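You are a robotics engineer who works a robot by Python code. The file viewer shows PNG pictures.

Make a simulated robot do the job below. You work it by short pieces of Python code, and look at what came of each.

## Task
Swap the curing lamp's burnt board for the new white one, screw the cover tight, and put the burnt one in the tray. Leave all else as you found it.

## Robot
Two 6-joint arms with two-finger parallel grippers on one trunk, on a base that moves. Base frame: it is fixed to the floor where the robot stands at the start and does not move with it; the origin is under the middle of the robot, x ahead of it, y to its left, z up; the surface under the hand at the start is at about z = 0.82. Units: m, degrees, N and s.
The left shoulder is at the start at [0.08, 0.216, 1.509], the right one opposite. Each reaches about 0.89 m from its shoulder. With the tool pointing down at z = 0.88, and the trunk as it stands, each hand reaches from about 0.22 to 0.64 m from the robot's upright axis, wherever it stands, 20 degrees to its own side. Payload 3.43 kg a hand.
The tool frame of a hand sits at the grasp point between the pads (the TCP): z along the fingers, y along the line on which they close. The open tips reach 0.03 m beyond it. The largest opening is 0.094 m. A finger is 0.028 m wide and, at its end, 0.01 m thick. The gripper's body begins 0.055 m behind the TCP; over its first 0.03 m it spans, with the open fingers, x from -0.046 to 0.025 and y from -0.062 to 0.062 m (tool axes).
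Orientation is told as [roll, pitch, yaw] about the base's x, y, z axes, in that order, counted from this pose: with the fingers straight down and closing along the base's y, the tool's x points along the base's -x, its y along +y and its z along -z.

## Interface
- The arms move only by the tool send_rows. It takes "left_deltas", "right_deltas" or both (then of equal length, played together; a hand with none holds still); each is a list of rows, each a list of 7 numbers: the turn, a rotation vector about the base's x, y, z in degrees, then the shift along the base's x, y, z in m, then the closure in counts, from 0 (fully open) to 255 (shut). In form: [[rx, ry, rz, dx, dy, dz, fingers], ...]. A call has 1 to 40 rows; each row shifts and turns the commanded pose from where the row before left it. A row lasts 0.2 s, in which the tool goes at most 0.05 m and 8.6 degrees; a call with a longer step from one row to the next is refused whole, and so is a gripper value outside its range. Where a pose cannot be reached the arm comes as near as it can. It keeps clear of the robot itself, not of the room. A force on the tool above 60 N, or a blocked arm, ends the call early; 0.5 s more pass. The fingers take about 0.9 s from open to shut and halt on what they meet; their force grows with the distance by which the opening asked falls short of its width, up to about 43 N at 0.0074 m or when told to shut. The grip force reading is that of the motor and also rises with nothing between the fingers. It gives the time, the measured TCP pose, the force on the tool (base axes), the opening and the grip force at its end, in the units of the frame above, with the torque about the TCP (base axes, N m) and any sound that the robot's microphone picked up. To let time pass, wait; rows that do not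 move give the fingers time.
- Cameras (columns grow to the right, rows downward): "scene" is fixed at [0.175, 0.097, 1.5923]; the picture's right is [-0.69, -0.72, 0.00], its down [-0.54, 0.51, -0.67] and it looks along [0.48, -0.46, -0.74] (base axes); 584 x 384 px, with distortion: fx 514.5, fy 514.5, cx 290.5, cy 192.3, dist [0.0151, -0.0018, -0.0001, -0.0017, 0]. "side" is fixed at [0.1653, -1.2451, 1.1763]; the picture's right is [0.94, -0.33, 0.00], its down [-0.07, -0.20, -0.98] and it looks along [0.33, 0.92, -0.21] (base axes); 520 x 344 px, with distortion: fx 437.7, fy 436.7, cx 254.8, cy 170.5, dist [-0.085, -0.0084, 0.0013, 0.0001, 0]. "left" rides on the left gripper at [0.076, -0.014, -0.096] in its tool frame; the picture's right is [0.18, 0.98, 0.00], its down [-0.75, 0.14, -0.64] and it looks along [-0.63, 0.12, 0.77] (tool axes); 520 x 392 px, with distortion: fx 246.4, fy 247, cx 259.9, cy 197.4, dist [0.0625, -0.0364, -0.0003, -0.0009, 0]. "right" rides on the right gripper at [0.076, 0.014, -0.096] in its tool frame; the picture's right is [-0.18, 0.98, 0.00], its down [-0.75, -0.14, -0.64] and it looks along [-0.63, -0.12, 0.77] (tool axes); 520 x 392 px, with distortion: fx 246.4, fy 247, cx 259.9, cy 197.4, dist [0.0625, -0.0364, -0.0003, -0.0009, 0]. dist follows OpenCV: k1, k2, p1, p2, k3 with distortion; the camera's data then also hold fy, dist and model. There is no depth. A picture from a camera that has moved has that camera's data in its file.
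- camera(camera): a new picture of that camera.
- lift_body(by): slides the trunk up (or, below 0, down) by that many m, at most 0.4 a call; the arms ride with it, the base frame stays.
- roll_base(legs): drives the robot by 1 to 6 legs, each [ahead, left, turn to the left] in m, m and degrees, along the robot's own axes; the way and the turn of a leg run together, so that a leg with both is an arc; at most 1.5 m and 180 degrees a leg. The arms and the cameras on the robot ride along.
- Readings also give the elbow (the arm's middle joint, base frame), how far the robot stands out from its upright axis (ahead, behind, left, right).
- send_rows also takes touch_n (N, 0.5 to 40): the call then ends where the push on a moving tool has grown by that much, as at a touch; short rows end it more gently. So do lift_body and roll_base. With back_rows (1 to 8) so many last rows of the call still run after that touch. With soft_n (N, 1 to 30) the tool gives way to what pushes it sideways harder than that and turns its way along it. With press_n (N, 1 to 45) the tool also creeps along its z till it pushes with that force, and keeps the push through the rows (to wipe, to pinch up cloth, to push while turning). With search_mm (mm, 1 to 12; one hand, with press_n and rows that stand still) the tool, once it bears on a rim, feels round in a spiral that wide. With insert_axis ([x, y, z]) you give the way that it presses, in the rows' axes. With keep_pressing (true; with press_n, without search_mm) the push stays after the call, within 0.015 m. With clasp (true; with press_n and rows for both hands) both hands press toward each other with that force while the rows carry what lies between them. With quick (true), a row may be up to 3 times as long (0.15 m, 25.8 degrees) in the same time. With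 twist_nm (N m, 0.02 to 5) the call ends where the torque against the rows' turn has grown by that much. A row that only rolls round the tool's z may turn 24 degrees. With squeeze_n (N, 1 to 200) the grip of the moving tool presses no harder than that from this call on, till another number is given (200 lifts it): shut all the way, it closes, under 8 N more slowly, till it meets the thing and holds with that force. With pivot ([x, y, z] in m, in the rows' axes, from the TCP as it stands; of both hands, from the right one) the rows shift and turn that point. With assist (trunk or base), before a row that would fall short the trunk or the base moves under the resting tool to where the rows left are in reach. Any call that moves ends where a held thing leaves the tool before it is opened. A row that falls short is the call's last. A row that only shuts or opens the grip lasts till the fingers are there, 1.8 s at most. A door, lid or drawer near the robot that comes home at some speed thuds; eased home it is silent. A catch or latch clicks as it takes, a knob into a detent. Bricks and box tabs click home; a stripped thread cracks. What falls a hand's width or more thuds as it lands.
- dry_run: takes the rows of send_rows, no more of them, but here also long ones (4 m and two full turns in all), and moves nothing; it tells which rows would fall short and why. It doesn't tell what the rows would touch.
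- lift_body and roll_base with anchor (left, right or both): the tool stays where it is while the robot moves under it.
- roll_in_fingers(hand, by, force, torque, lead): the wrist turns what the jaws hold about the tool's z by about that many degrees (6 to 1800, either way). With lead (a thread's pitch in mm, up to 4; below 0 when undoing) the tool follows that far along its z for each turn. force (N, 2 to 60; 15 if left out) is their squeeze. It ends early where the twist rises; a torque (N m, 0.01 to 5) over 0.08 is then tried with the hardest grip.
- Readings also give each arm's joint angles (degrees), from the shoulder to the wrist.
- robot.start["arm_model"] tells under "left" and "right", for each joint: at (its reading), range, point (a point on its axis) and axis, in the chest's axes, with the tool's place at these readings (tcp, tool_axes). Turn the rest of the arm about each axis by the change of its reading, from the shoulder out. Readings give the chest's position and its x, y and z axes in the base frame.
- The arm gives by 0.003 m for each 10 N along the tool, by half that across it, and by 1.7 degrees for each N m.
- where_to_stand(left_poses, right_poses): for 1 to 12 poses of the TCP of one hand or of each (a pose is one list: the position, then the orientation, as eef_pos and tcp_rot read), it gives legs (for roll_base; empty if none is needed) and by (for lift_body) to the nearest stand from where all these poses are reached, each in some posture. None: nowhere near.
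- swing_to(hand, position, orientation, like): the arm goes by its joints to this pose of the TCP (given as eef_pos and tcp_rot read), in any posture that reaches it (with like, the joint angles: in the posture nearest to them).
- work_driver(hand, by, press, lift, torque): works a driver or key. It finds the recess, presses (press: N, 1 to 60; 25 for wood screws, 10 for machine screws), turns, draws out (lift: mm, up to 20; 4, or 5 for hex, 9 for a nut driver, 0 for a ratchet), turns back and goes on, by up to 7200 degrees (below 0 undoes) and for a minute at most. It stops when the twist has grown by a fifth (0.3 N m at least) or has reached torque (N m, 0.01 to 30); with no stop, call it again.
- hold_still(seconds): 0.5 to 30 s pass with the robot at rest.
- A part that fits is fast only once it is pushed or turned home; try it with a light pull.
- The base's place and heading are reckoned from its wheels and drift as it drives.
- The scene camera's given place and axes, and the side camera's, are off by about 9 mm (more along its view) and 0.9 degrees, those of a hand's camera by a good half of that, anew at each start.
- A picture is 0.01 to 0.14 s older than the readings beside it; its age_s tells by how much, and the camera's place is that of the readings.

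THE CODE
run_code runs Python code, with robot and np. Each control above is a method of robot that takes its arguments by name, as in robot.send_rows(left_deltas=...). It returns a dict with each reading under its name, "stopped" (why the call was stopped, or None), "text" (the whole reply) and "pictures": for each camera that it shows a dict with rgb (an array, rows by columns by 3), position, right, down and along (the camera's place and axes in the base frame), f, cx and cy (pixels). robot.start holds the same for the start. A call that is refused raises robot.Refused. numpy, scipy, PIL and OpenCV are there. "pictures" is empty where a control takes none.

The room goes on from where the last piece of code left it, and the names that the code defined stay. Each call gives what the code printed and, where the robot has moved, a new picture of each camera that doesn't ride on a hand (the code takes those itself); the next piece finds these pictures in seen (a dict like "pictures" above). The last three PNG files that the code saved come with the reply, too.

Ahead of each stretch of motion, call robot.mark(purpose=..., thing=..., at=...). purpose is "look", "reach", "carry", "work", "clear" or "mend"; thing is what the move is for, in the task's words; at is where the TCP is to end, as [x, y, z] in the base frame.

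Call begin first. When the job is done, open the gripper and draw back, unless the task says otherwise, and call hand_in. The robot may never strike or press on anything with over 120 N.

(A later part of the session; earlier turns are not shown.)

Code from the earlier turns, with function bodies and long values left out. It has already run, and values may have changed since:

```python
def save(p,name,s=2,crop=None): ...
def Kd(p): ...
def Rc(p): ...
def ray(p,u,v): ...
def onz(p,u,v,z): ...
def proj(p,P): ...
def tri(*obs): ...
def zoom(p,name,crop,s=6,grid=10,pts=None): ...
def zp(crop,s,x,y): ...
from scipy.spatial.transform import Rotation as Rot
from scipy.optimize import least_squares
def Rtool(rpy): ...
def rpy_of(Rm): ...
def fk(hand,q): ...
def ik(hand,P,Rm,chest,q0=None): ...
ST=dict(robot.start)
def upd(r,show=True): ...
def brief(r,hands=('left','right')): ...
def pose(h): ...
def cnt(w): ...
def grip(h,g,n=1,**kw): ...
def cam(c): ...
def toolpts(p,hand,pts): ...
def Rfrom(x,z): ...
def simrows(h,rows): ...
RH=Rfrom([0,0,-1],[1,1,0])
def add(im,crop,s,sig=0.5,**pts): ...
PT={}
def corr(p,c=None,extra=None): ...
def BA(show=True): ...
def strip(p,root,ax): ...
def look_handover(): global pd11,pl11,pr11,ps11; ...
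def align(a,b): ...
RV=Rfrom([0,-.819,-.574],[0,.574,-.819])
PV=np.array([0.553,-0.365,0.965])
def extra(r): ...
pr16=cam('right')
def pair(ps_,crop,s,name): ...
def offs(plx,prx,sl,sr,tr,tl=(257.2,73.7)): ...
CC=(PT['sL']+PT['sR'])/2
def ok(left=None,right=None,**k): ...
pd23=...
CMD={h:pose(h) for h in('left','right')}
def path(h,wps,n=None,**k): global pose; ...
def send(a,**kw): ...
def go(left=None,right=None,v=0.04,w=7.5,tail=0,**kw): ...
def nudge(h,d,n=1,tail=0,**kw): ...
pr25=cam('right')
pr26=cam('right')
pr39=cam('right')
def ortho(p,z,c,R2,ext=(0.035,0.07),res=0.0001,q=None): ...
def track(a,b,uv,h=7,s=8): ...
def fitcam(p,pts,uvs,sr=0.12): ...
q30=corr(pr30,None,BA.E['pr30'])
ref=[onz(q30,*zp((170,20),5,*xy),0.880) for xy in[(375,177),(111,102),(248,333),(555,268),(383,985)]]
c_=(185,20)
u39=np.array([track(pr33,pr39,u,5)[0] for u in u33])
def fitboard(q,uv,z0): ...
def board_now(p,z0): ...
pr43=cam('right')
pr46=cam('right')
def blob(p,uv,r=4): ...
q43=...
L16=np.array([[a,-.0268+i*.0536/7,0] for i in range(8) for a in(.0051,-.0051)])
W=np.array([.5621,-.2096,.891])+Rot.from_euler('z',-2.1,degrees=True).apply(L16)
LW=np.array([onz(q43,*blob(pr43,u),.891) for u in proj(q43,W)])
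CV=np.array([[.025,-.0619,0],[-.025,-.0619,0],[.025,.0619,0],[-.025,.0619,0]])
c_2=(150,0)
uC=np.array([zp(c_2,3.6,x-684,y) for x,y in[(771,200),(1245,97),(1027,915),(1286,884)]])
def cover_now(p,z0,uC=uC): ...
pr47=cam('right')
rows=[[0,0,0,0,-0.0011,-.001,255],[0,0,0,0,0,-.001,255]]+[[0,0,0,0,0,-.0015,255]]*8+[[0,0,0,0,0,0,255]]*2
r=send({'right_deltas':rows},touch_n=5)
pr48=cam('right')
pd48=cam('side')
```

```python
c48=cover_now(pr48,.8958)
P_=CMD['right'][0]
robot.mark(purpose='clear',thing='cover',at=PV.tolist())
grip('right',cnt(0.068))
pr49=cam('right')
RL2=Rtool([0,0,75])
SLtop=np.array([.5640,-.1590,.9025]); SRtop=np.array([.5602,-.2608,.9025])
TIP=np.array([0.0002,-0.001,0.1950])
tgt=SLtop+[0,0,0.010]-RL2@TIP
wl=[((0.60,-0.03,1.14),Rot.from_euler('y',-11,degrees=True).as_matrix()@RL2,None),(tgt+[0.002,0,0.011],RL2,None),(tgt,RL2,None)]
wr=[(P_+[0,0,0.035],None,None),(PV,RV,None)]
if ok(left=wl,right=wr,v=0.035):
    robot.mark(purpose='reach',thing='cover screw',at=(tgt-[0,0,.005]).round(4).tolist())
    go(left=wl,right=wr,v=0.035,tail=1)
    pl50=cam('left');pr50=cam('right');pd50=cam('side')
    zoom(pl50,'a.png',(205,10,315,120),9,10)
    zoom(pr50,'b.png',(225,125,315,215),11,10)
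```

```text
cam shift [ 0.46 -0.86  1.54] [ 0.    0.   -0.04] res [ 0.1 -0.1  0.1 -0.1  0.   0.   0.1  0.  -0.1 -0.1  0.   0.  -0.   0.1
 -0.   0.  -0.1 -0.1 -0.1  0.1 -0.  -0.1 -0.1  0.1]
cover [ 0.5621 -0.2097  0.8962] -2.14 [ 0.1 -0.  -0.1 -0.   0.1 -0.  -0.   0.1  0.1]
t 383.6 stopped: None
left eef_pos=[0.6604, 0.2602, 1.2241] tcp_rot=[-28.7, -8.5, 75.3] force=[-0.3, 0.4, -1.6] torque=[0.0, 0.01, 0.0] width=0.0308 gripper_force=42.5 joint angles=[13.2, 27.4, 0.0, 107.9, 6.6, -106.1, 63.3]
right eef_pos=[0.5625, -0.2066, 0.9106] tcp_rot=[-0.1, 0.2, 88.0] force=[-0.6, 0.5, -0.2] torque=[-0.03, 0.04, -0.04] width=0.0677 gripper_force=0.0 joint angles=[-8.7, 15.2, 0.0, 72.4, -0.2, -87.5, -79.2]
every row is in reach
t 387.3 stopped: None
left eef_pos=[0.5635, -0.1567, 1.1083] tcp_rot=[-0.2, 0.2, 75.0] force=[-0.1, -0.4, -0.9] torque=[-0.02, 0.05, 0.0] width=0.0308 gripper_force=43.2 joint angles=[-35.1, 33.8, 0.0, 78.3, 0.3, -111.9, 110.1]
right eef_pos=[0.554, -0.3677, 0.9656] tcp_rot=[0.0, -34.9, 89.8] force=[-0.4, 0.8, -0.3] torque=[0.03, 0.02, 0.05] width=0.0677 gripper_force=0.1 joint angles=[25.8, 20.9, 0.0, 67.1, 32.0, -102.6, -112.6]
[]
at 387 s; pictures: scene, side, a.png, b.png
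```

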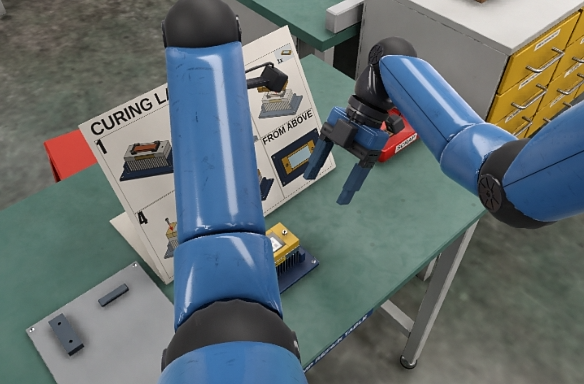

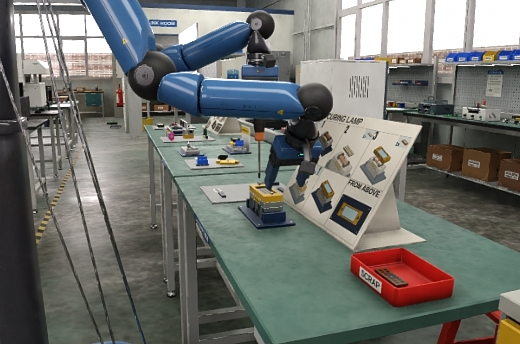

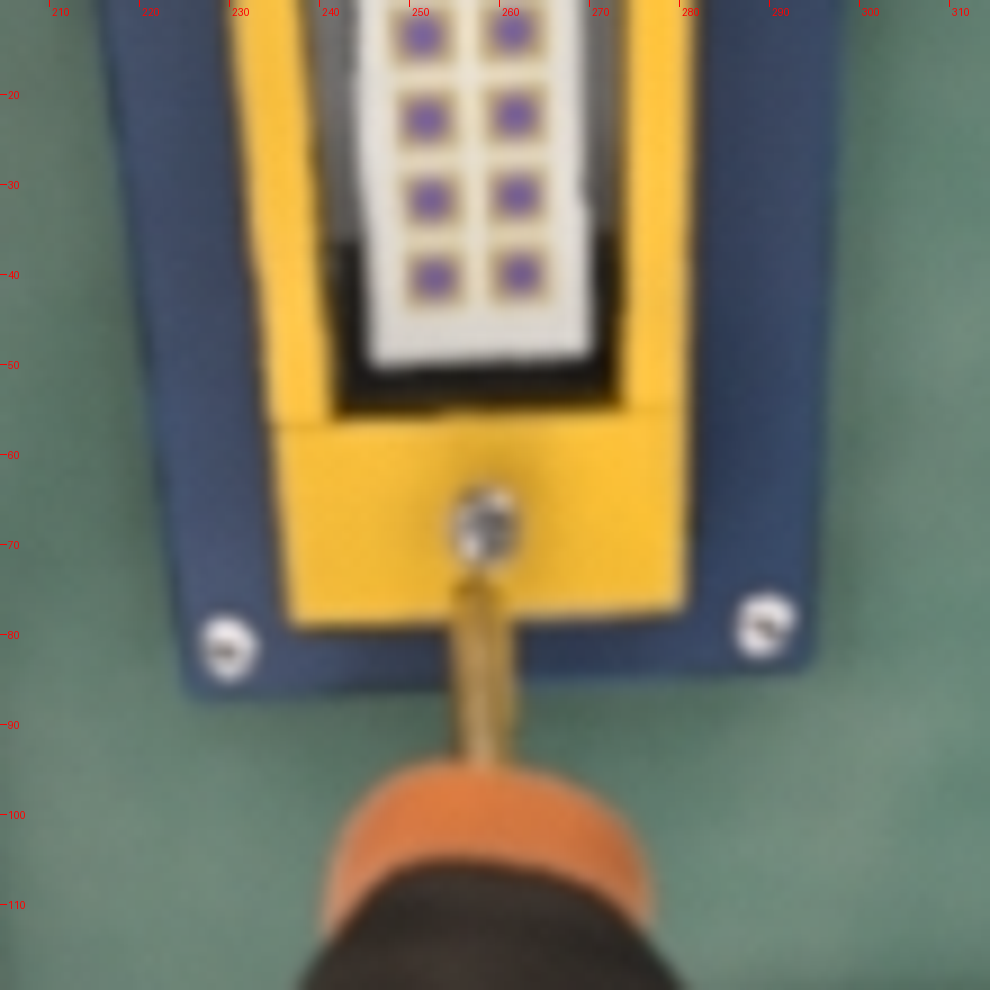

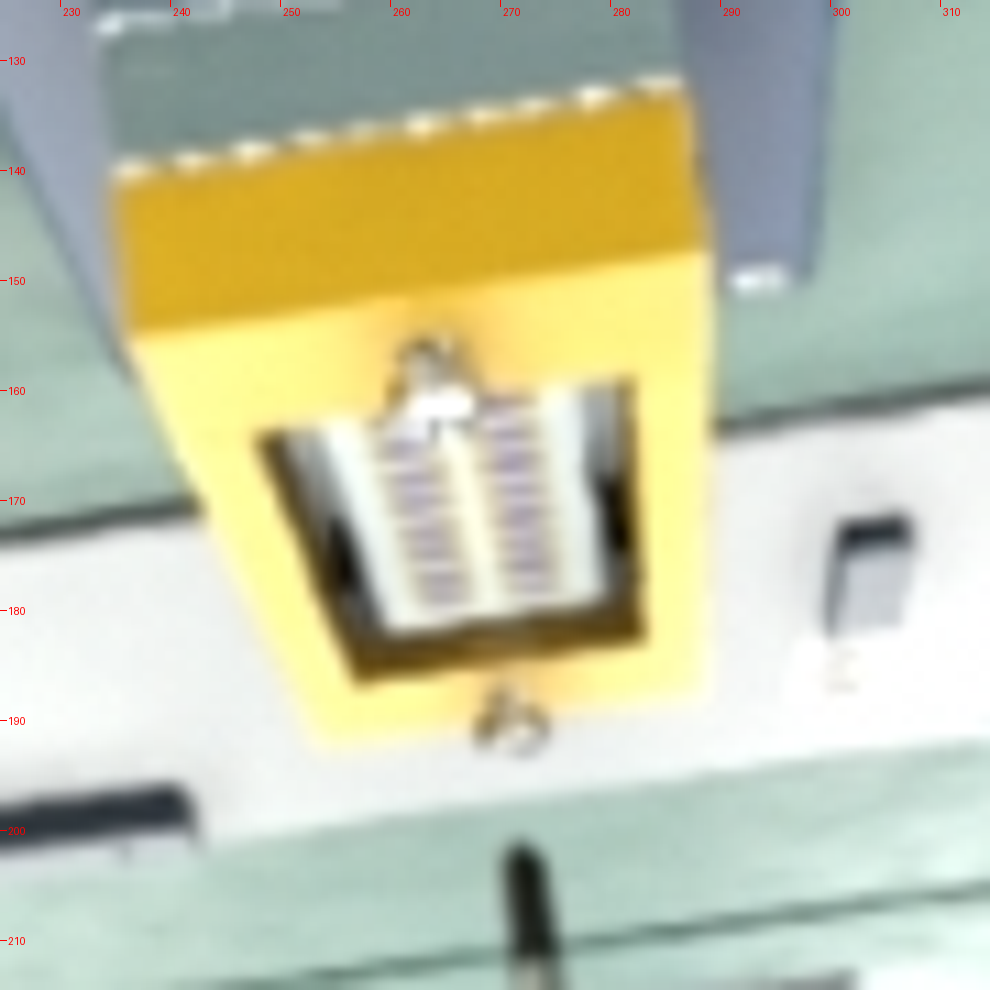

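```python
d=offs(pl50,pr50,(258.6,68.1),(271.3,192.0),(271.8,201.0))
nudge('left',(-d[0]*.7,-d[1]*.7,-d[2]+0.005),n=2)
pl51=cam('left');pr51=cam('right')
zoom(pl51,'a.png',(225,35,295,105),10,10); zoom(pr51,'b.png',(245,170,295,220),14,10)
```

```text
screw (array([ 0.5642235 , -0.16021137,  0.90221003]), [0.0004, 0.0004]) tip (array([ 0.56557789, -0.15768469,  0.91411361]), [0.0, 0.0]) d [0.0014 0.0025 0.0119]
t 388.1 stopped: None
left eef_pos=[0.5625, -0.1579, 1.0994] tcp_rot=[-0.2, 0.2, 75.0] force=[0.5, -0.4, -0.3] torque=[0.0, -0.03, 0.02] width=0.0308 gripper_force=42.9 joint angles=[-35.3, 33.4, 0.0, 77.5, 0.2, -110.7, 110.3]
[]
at 388 s; pictures: scene, side, a.png, b.png
```

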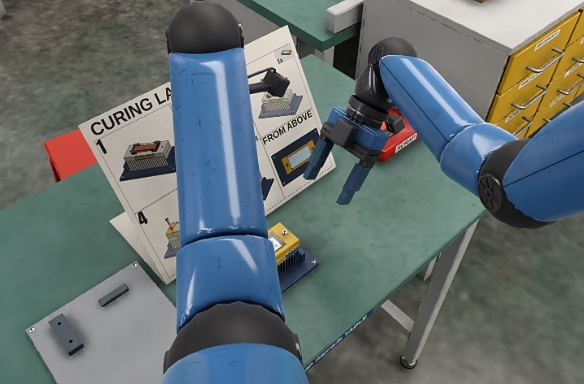

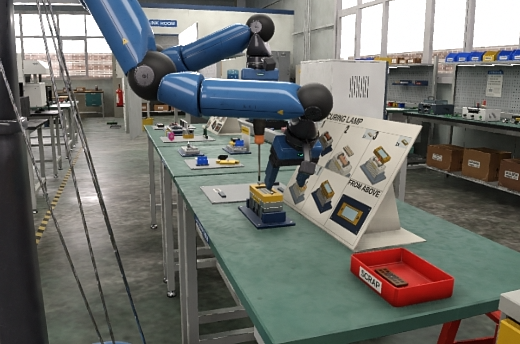

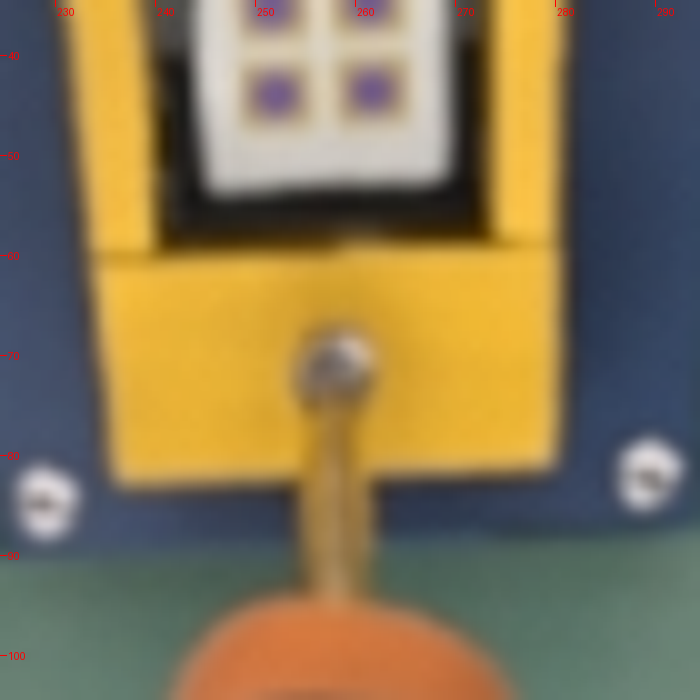

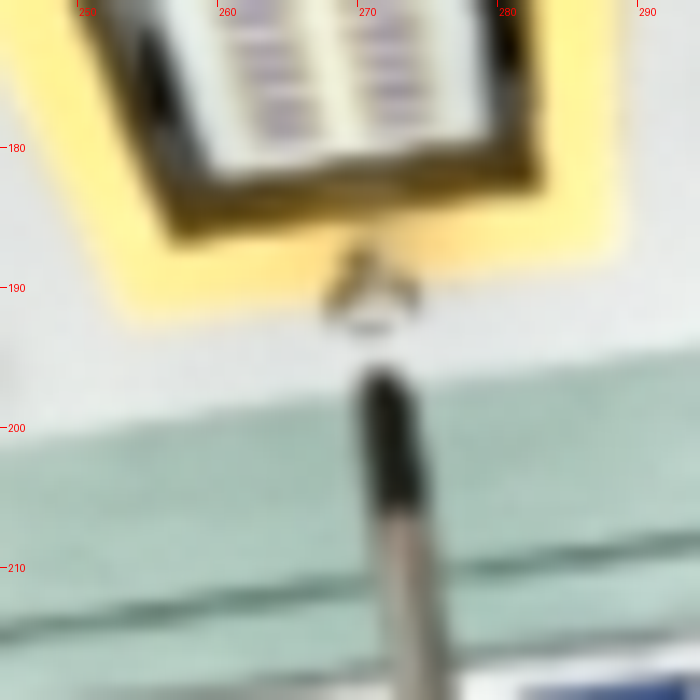

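```python
robot.mark(purpose='work',thing='cover screw',at=(pose('left')[0]-[0,0,.008]).round(4).tolist())
shots=[pr51]
def drive(by,**k):
    r=upd(robot.work_driver(hand='left',by=by,press=k.pop('press',10),lift=4,**k),False); brief(r,['left']); extra(r)
    CMD['left']=pose('left'); shots.append(cam('right')); return r
r=drive(2500)
pair(shots,(255,175,285,215),13,'b.png'); zoom(cam('left'),'a.png',(215,25,305,115),9,10)
```

```text
t 446.7 stopped: None
left eef_pos=[0.5629, -0.1577, 1.0972] tcp_rot=[0.7, 0.0, -169.1] force=[0.2, 0.7, -0.3] torque=[-0.05, -0.05, 0.01] width=0.0308 gripper_force=43.2 joint angles=[-35.2, 33.2, 0.0, 77.2, 0.4, -109.9, -133.8]
['turned: 423.0']
at 447 s; pictures: scene, side, b.png, a.png
```

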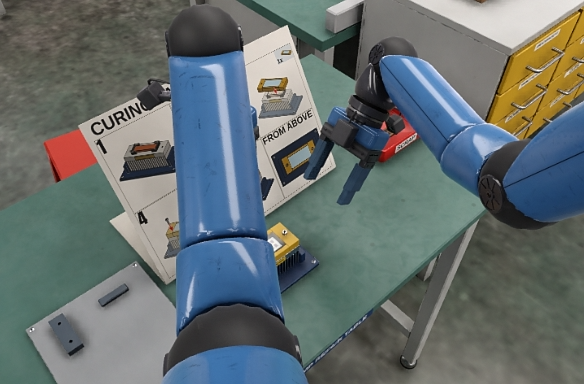

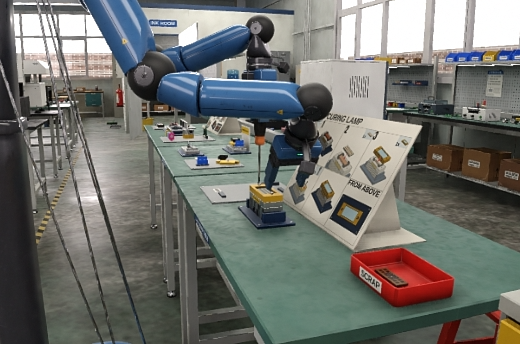

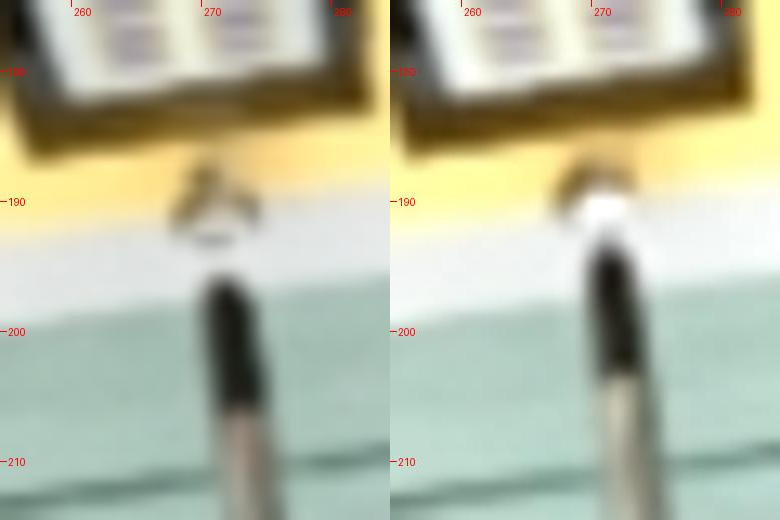

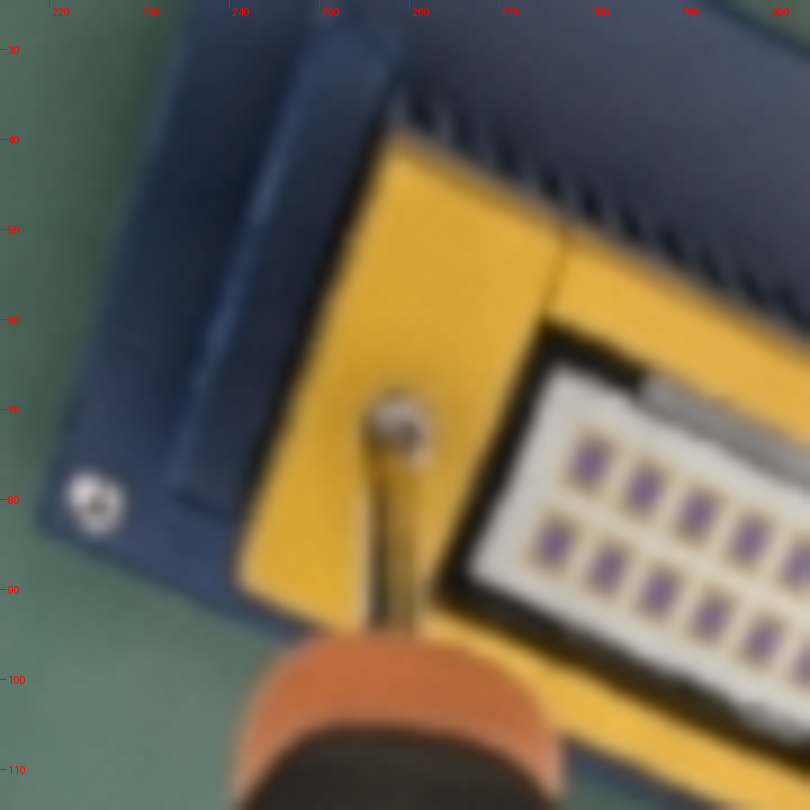

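```python
for i in range(2):
    r=drive(2000)
    if r['stopped'] or r['turned']<300: break
pair(shots,(255,175,285,215),10,'b.png'); zoom(cam('left'),'a.png',(215,25,305,115),9,10)
```

```text
t 493.9 stopped: the twist has grown
left eef_pos=[0.5635, -0.1603, 1.0896] tcp_rot=[0.6, 0.2, -56.5] force=[-0.5, 1.3, 1.2] torque=[0.03, 0.02, -0.02] width=0.0308 gripper_force=42.6 joint angles=[-35.7, 33.6, 0.0, 75.4, -0.6, -108.9, -21.0]
['turned: 805.0', 'stopped: the twist has grown']
at 494 s; pictures: scene, side, b.png, a.png
```

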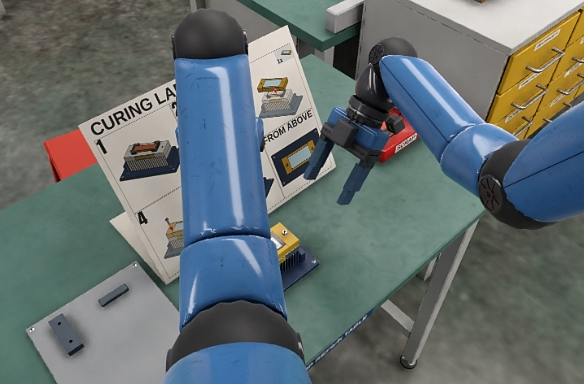

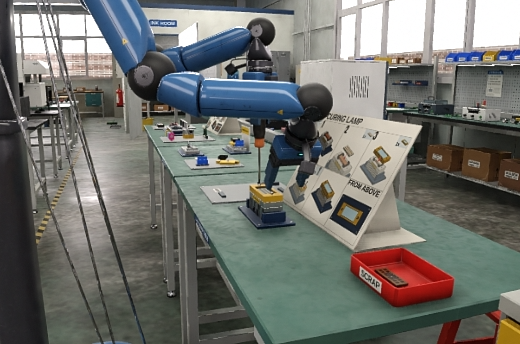

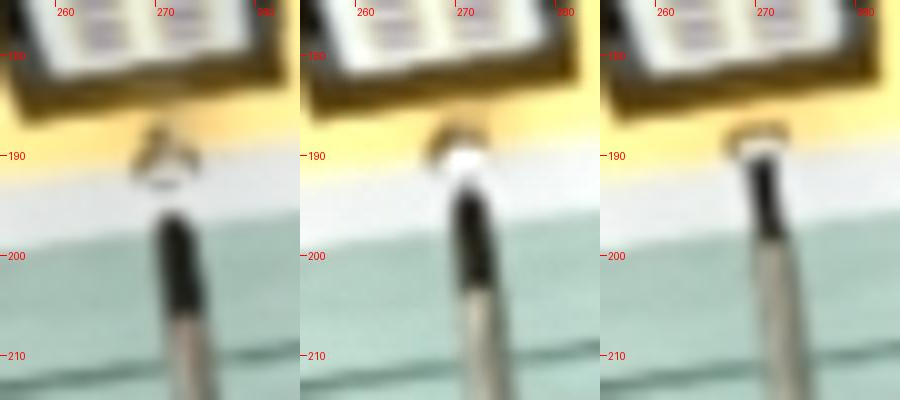

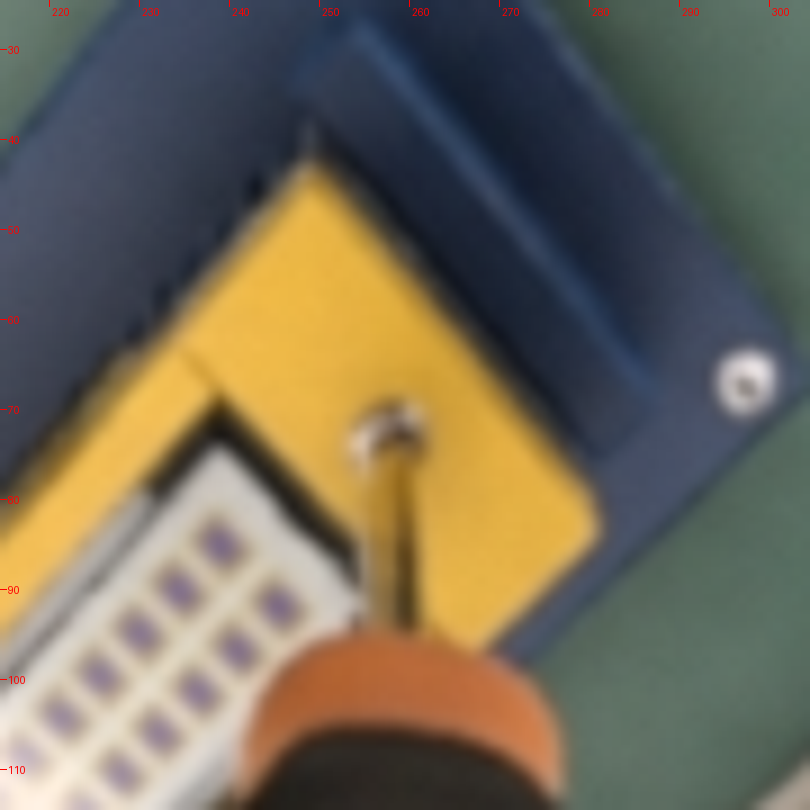

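```python
def snug(tw=0.45,n=16,step=1.25):
    z=pose('left')[1][:,2]; y0=ST['left_tcp_rot'][2]
    rows=[[0,0,0,0,0,0,255]]*3+[[*[float(x) for x in z*step],0,0,0,255]]*n
    r=send({'left_deltas':rows},press_n=15,twist_nm=tw); CMD['left']=pose('left')
    print('turned',y0-ST['left_tcp_rot'][2]); return r
r=snug()
shots.append(cam('right')); pair(shots[-2:],(255,175,285,215),13,'b.png')
```

```text
t 499.3 stopped: stopped in row 19 (left hand): the torque grew by the amount asked; the commanded pose is now the measured one
left eef_pos=[0.5673, -0.1611, 1.0898] tcp_rot=[-0.4, 0.8, -73.7] force=[-1.0, 0.6, 1.2] torque=[0.05, 0.22, 0.1] width=0.0308 gripper_force=42.9 joint angles=[-35.4, 34.7, 0.0, 73.5, -0.2, -109.0, -38.3]
['stopped in row 19 (left hand): the torque grew by the amount asked; the commanded pose is now the measured one']
turned 17.200000000000003
at 499 s; pictures: scene, side, b.png
```

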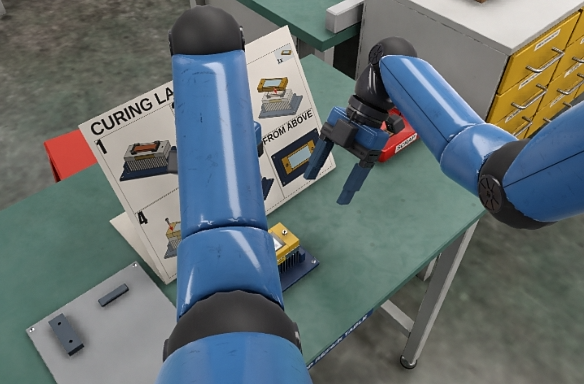

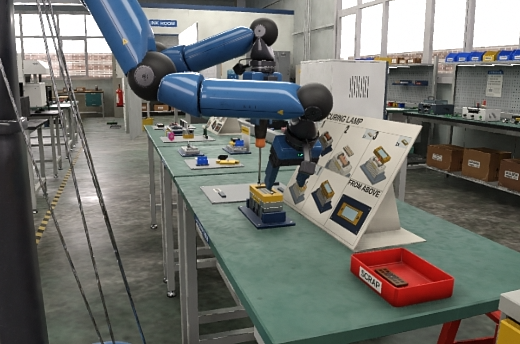

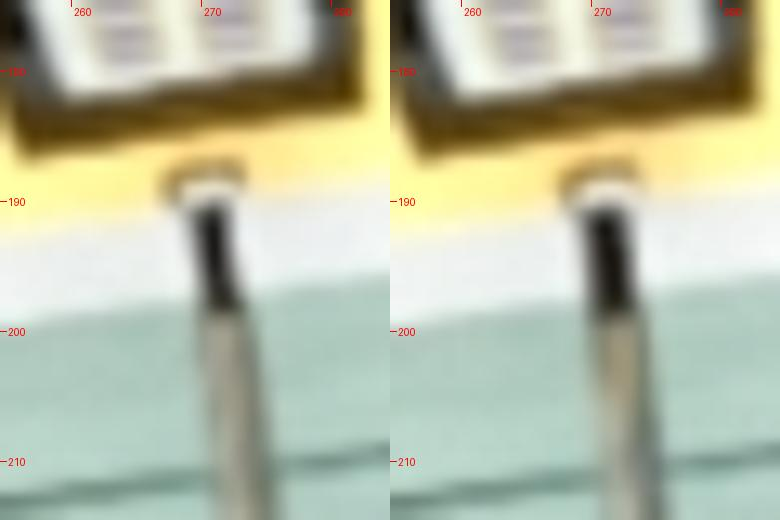

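```python
PL,RLm=CMD['left']
tgt=SRtop+[0,0,0.009]-RL2@TIP
robot.mark(purpose='reach',thing='cover screw',at=(tgt-[0,0,.004]).round(4).tolist())
wl=[(PL+[0,0,0.014],None,None),(PL+[-.001,-.015,0.026],Rtool([0,0,-50]),None),(tgt+[0,0,0.007],Rtool([0,0,62]),None),(tgt,RL2,None)]
if ok(left=wl,w=8.2,v=0.01):
    go(left=wl,w=8.2,v=0.01,tail=1)
pl52=cam('left');pr52=cam('right');pd52=cam('side')
zoom(pl52,'a.png',(205,10,315,120),9,10)
zoom(pr52,'b.png',(225,125,315,215),11,10)
```

```text
every row is in reach
t 504.0 stopped: None
left eef_pos=[0.5603, -0.2592, 1.1053] tcp_rot=[0.4, -0.1, 74.9] force=[0.3, 0.5, -1.7] torque=[0.02, 0.01, 0.0] width=0.0308 gripper_force=43.4 joint angles=[-43.3, 46.1, 0.0, 55.4, 0.1, -101.9, 118.2]
[]
at 504 s; pictures: scene, side, a.png, b.png
```

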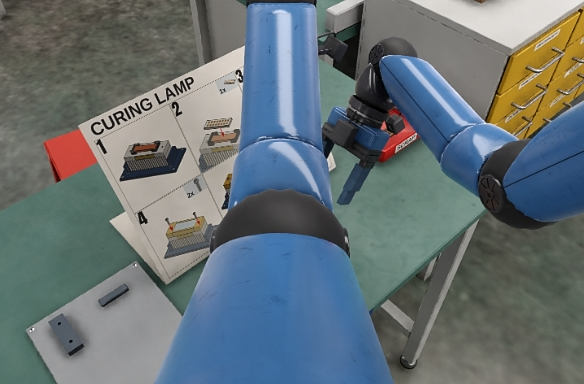

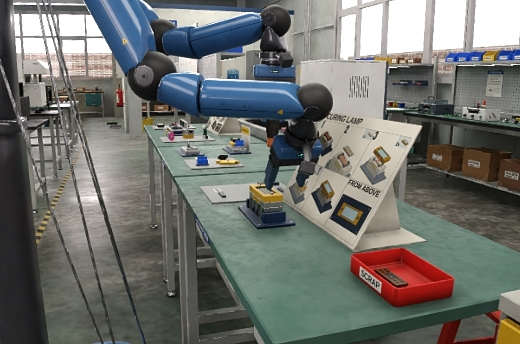

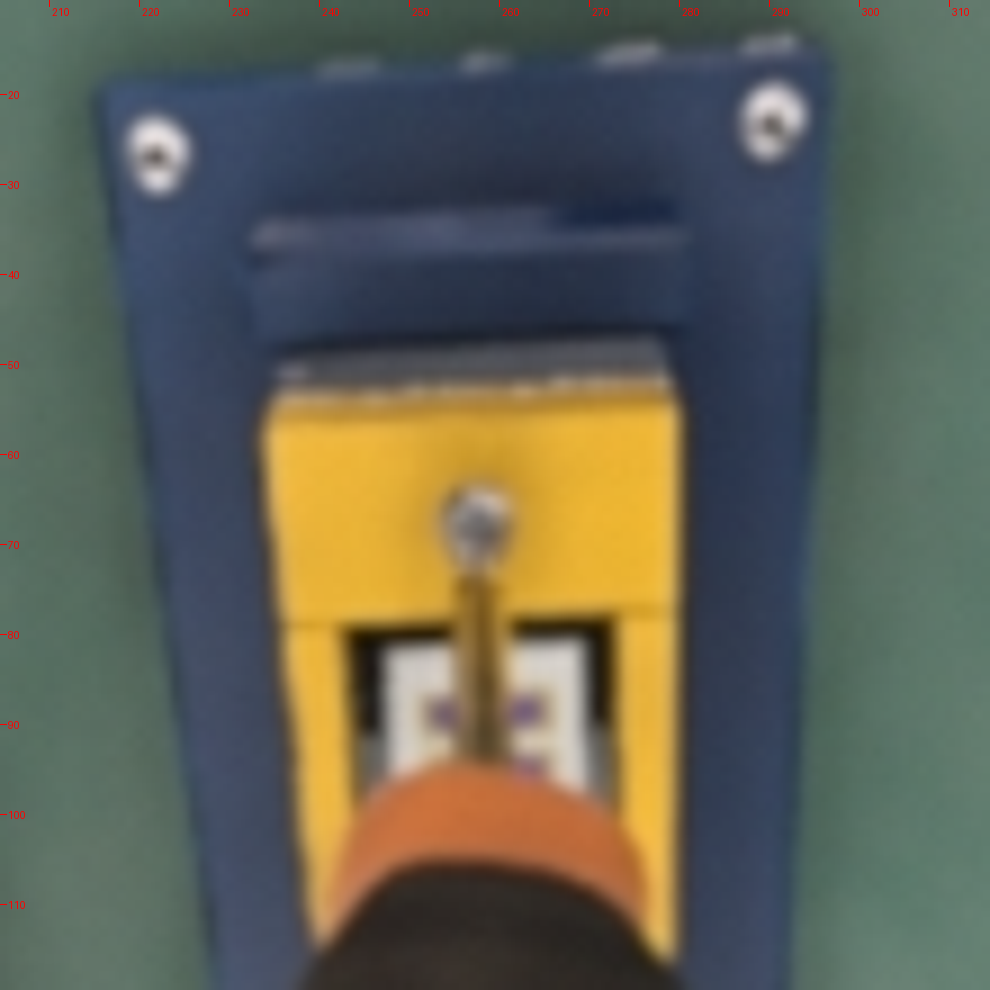

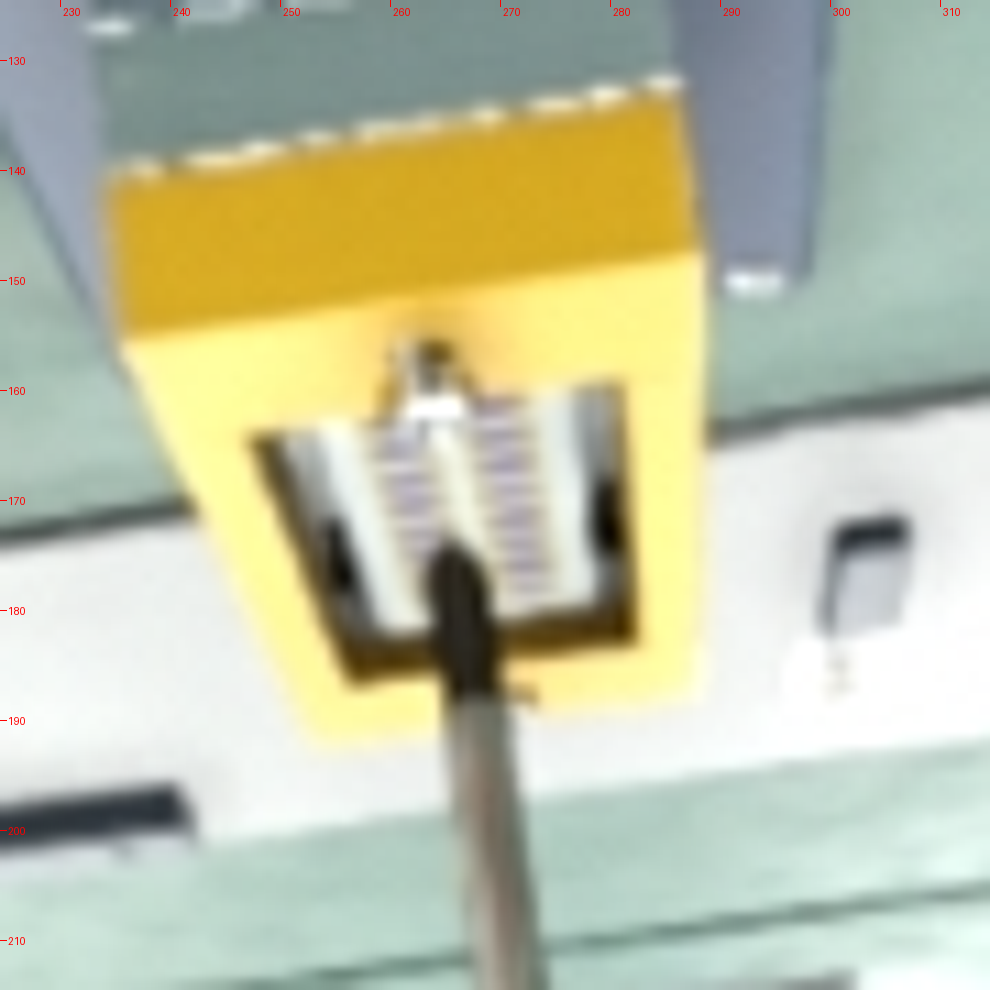

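```python
d=offs(pl52,pr52,(257.6,68.0),(264.0,162.8),(265.5,173.3),(257.3,73.4))
nudge('left',(-d[0]*.7,-d[1]*.9,-d[2]+0.0055),n=2)
pl53=cam('left');pr53=cam('right')
zoom(pl53,'a.png',(225,35,295,105),10,10); zoom(pr53,'b.png',(240,145,290,195),14,10)
```

```text
screw (array([ 0.56023339, -0.26200045,  0.90345439]), [0.0009, 0.0009]) tip (array([ 0.56053549, -0.25919924,  0.91320611]), [0.0011, 0.0011]) d [0.0003 0.0028 0.0098]
t 504.7 stopped: None
left eef_pos=[0.5603, -0.2628, 1.1006] tcp_rot=[0.5, -0.1, 74.8] force=[0.3, -0.8, -1.3] torque=[0.03, -0.01, 0.03] width=0.0308 gripper_force=43.3 joint angles=[-43.6, 46.6, 0.0, 53.7, 0.1, -100.7, 118.4]
[]
at 505 s; pictures: scene, side, a.png, b.png
```

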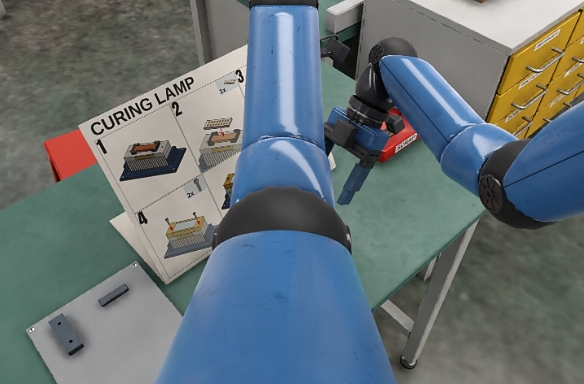

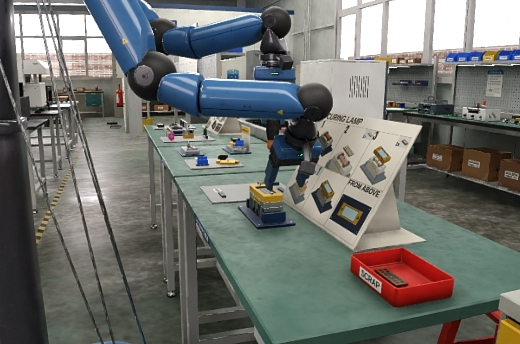

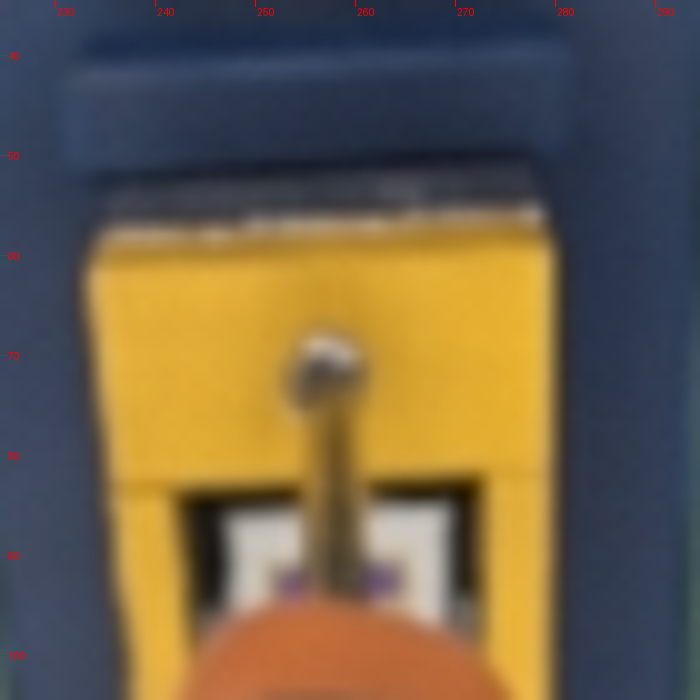

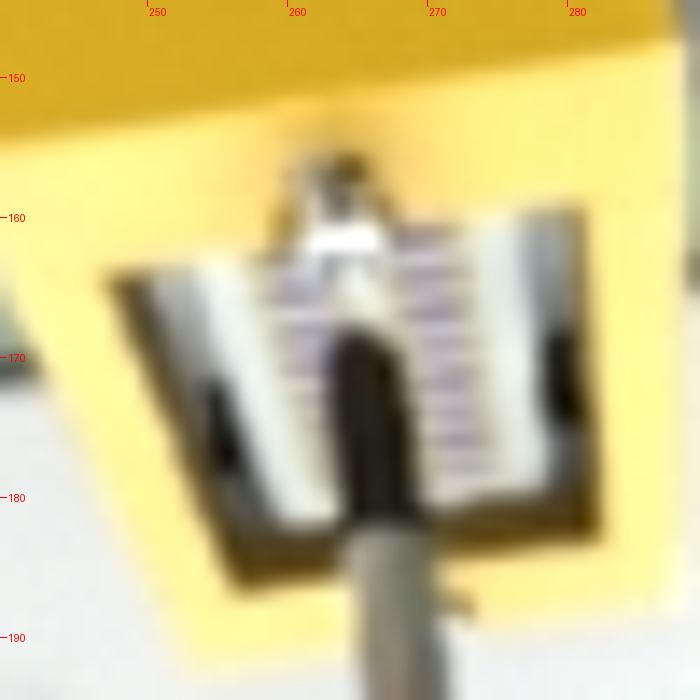

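```python
robot.mark(purpose='work',thing='cover screw',at=(pose('left')[0]-[0,0,.01]).round(4).tolist())
shots=[pr53]
r=drive(2500)
pair(shots,(248,145,280,190),12,'b.png'); zoom(cam('left'),'a.png',(215,25,305,115),9,10)
```

```text
t 558.6 stopped: None
left eef_pos=[0.5608, -0.263, 1.0982] tcp_rot=[0.1, -0.4, -174.3] force=[0.2, -0.3, -0.9] torque=[-0.01, -0.01, 0.04] width=0.0308 gripper_force=43.0 joint angles=[-43.3, 46.5, 0.0, 53.0, 0.4, -99.7, -130.9]
['turned: 433.0']
at 559 s; pictures: scene, side, b.png, a.png
```

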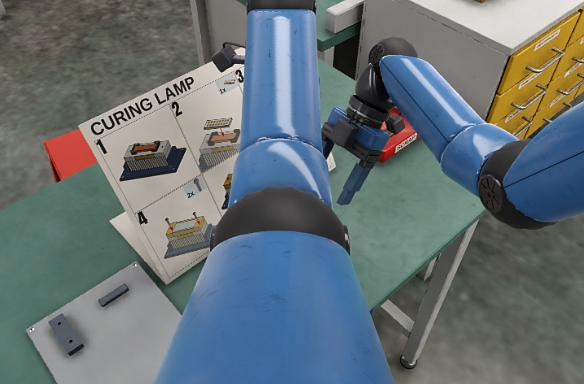

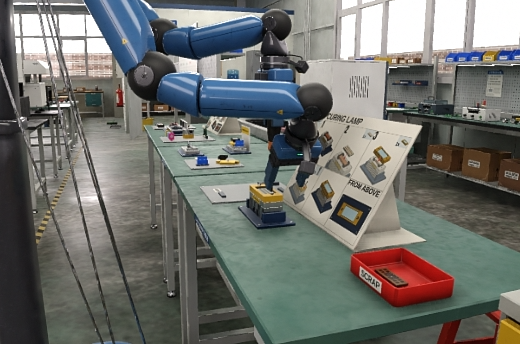

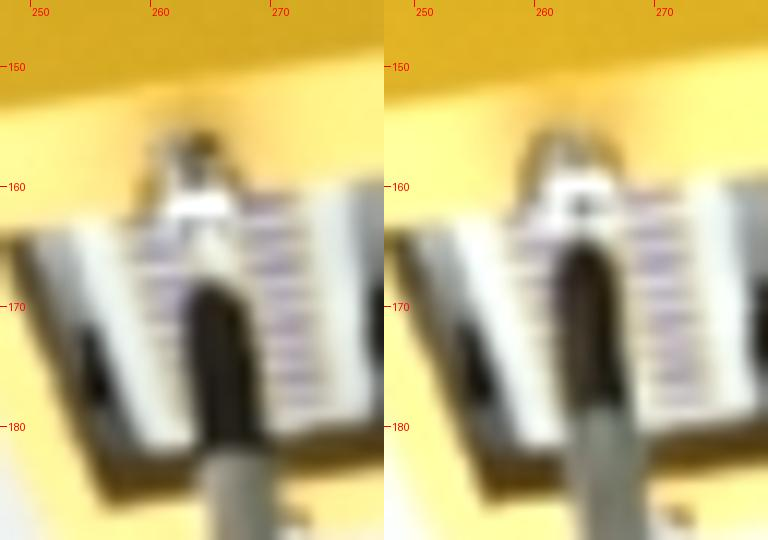

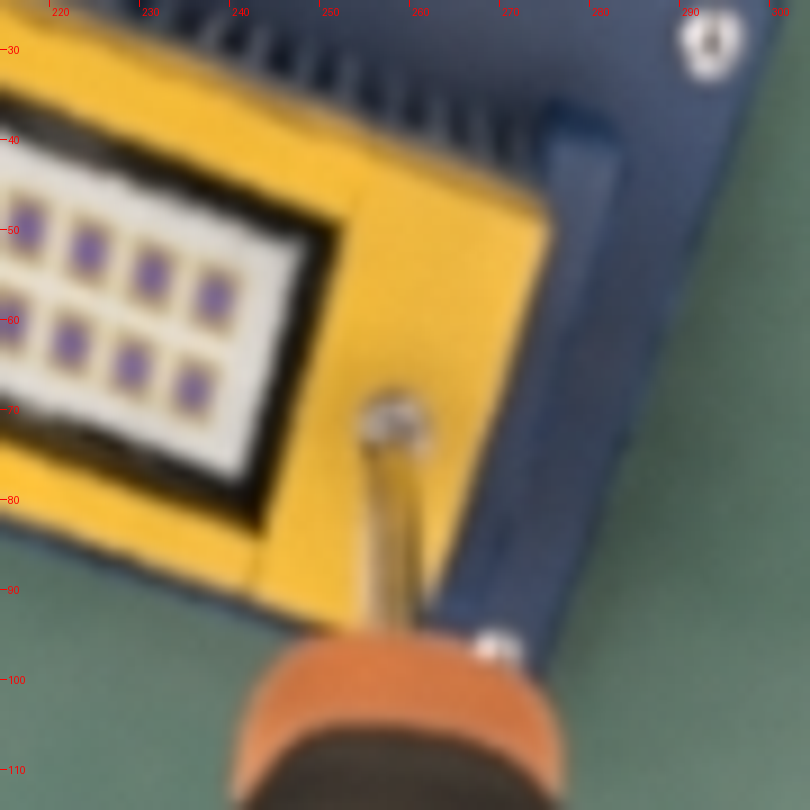

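```python
for i in range(2):
    r=drive(2000)
    if r['stopped'] or r['turned']<300: break
pair([pr16]+shots,(248,145,280,190),9,'b.png'); zoom(cam('left'),'a.png',(215,25,305,115),9,10)
```

```text
t 611.4 stopped: the twist has grown
left eef_pos=[0.5606, -0.262, 1.0905] tcp_rot=[0.2, -0.2, -151.4] force=[-1.0, -0.5, 0.1] torque=[0.06, 0.01, 0.0] width=0.0308 gripper_force=43.4 joint angles=[-43.4, 46.1, 0.0, 52.5, 0.2, -98.5, -108.0]
['turned: 897.0', 'stopped: the twist has grown']
at 611 s; pictures: scene, side, b.png, a.png
```

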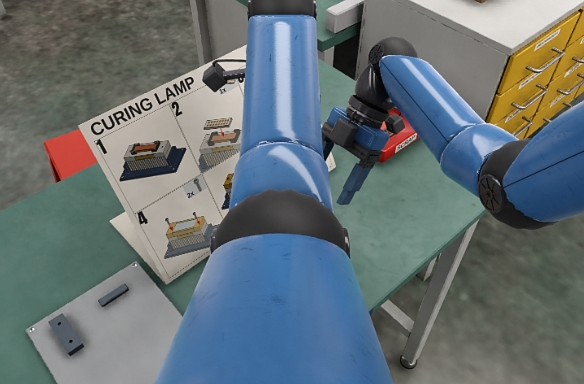

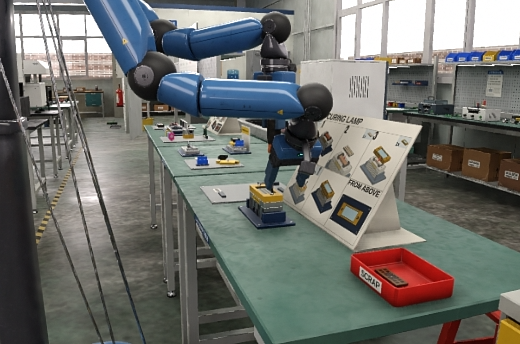

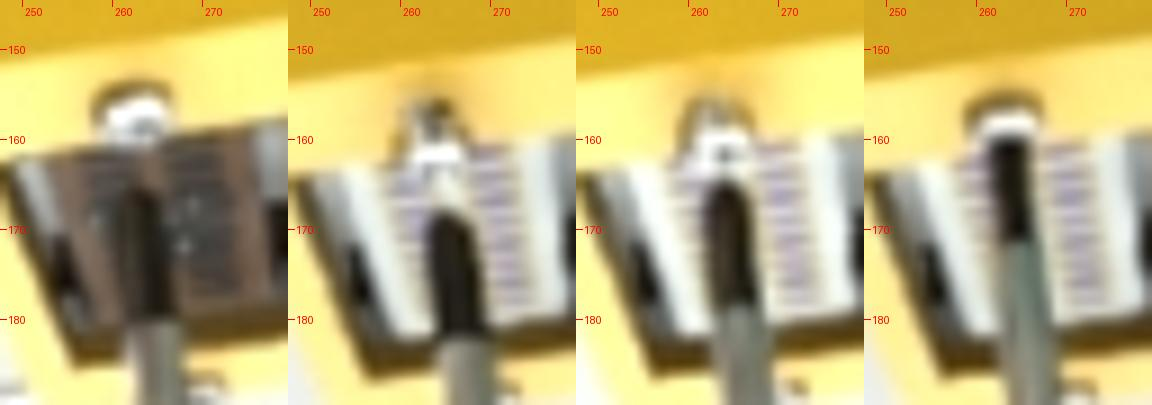

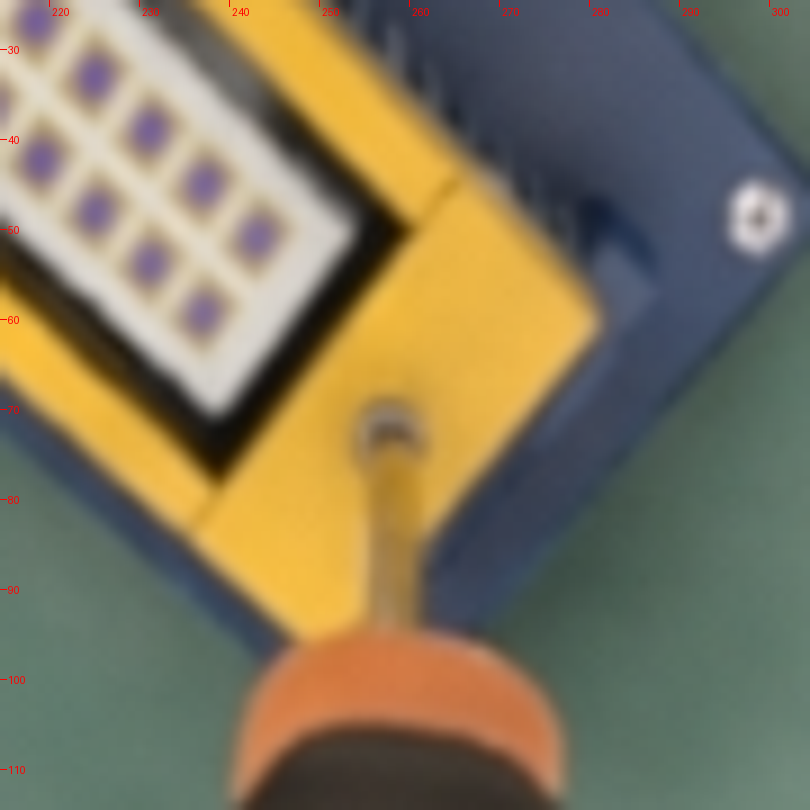

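```python
r=snug(n=22)
shots.append(cam('right')); pair(shots[-2:],(248,145,280,190),12,'b.png')
```

```text
t 617.9 stopped: stopped in row 18 (left hand): the torque grew by the amount asked; the commanded pose is now the measured one
left eef_pos=[0.5613, -0.2646, 1.0902] tcp_rot=[-0.3, -0.2, -167.9] force=[-1.2, 0.3, 0.5] torque=[0.13, 0.24, 0.05] width=0.0308 gripper_force=42.7 joint angles=[-43.6, 46.7, 0.0, 51.5, 0.0, -98.6, -124.2]
['stopped in row 18 (left hand): the torque grew by the amount asked; the commanded pose is now the measured one']
turned 16.5
at 618 s; pictures: scene, side, b.png
```

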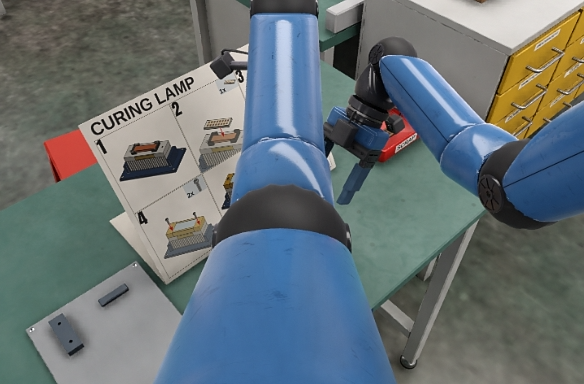

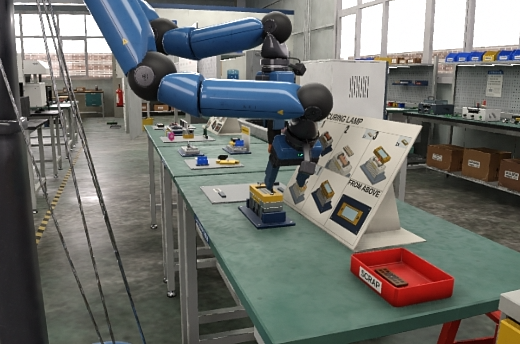

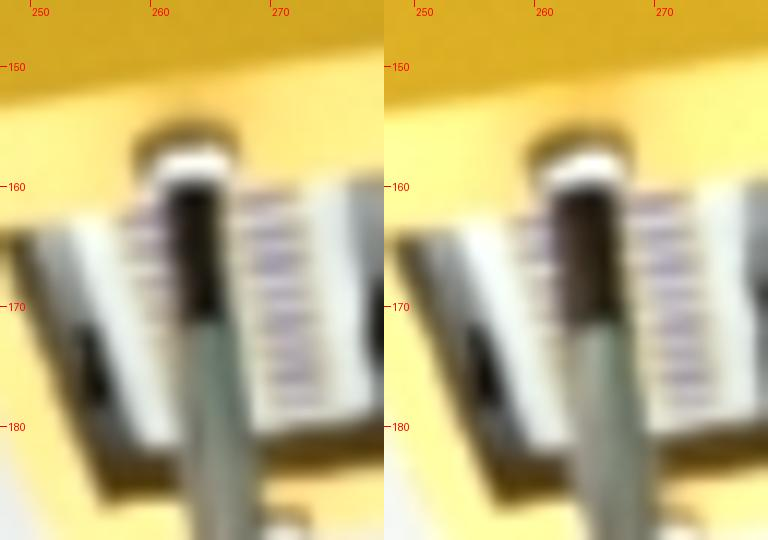

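```python
PL,RLm=CMD['left']; H2=np.array([0.535,-0.31,1.115]); RL3=Rtool([0,0,-135])
PH2=H2+[0,0,-0.048]-RH[:,2]*0.0165
wl=[(PL+[0,0,0.02],None,None),(H2,RL3,None)]
wr=[(PH2-RH[:,2]*0.05,RH,cnt(0.062))]
if ok(left=wl,right=wr):
    robot.mark(purpose='carry',thing='screwdriver',at=H2.tolist())
    go(left=wl,right=wr)
pl54=cam('left');pr54=cam('right');pd54=cam('side')
ax=toolpts(pl54,'left',[[0,0,.048],[0,0,.091],[0,0,.195]])
zoom(pr54,'a.png',(120,0,400,290),3,20,proj(corr(pr54),ax)); zoom(pl54,'b.png',(100,0,420,260),3,20); zoom(pd54,'c.png',(200,60,320,230),6,10,proj(corr(pd54),ax))
```

```text
every row is in reach
t 620.5 stopped: None
left eef_pos=[0.5337, -0.3087, 1.1149] tcp_rot=[0.3, 0.3, -135.1] force=[-0.3, 0.3, -0.6] torque=[0.02, -0.03, -0.02] width=0.0308 gripper_force=42.7 joint angles=[-48.4, 49.8, 0.0, 50.0, -0.3, -99.5, -86.7]
right eef_pos=[0.488, -0.3585, 1.0681] tcp_rot=[7.2, -89.8, 37.8] force=[0.8, -0.3, 0.3] torque=[0.0, -0.02, 0.0] width=0.0616 gripper_force=0.1 joint angles=[45.7, -4.7, 0.0, 87.8, 89.7, -90.5, -96.8]
[]
at 620 s; pictures: scene, side, a.png, b.png, c.png
```

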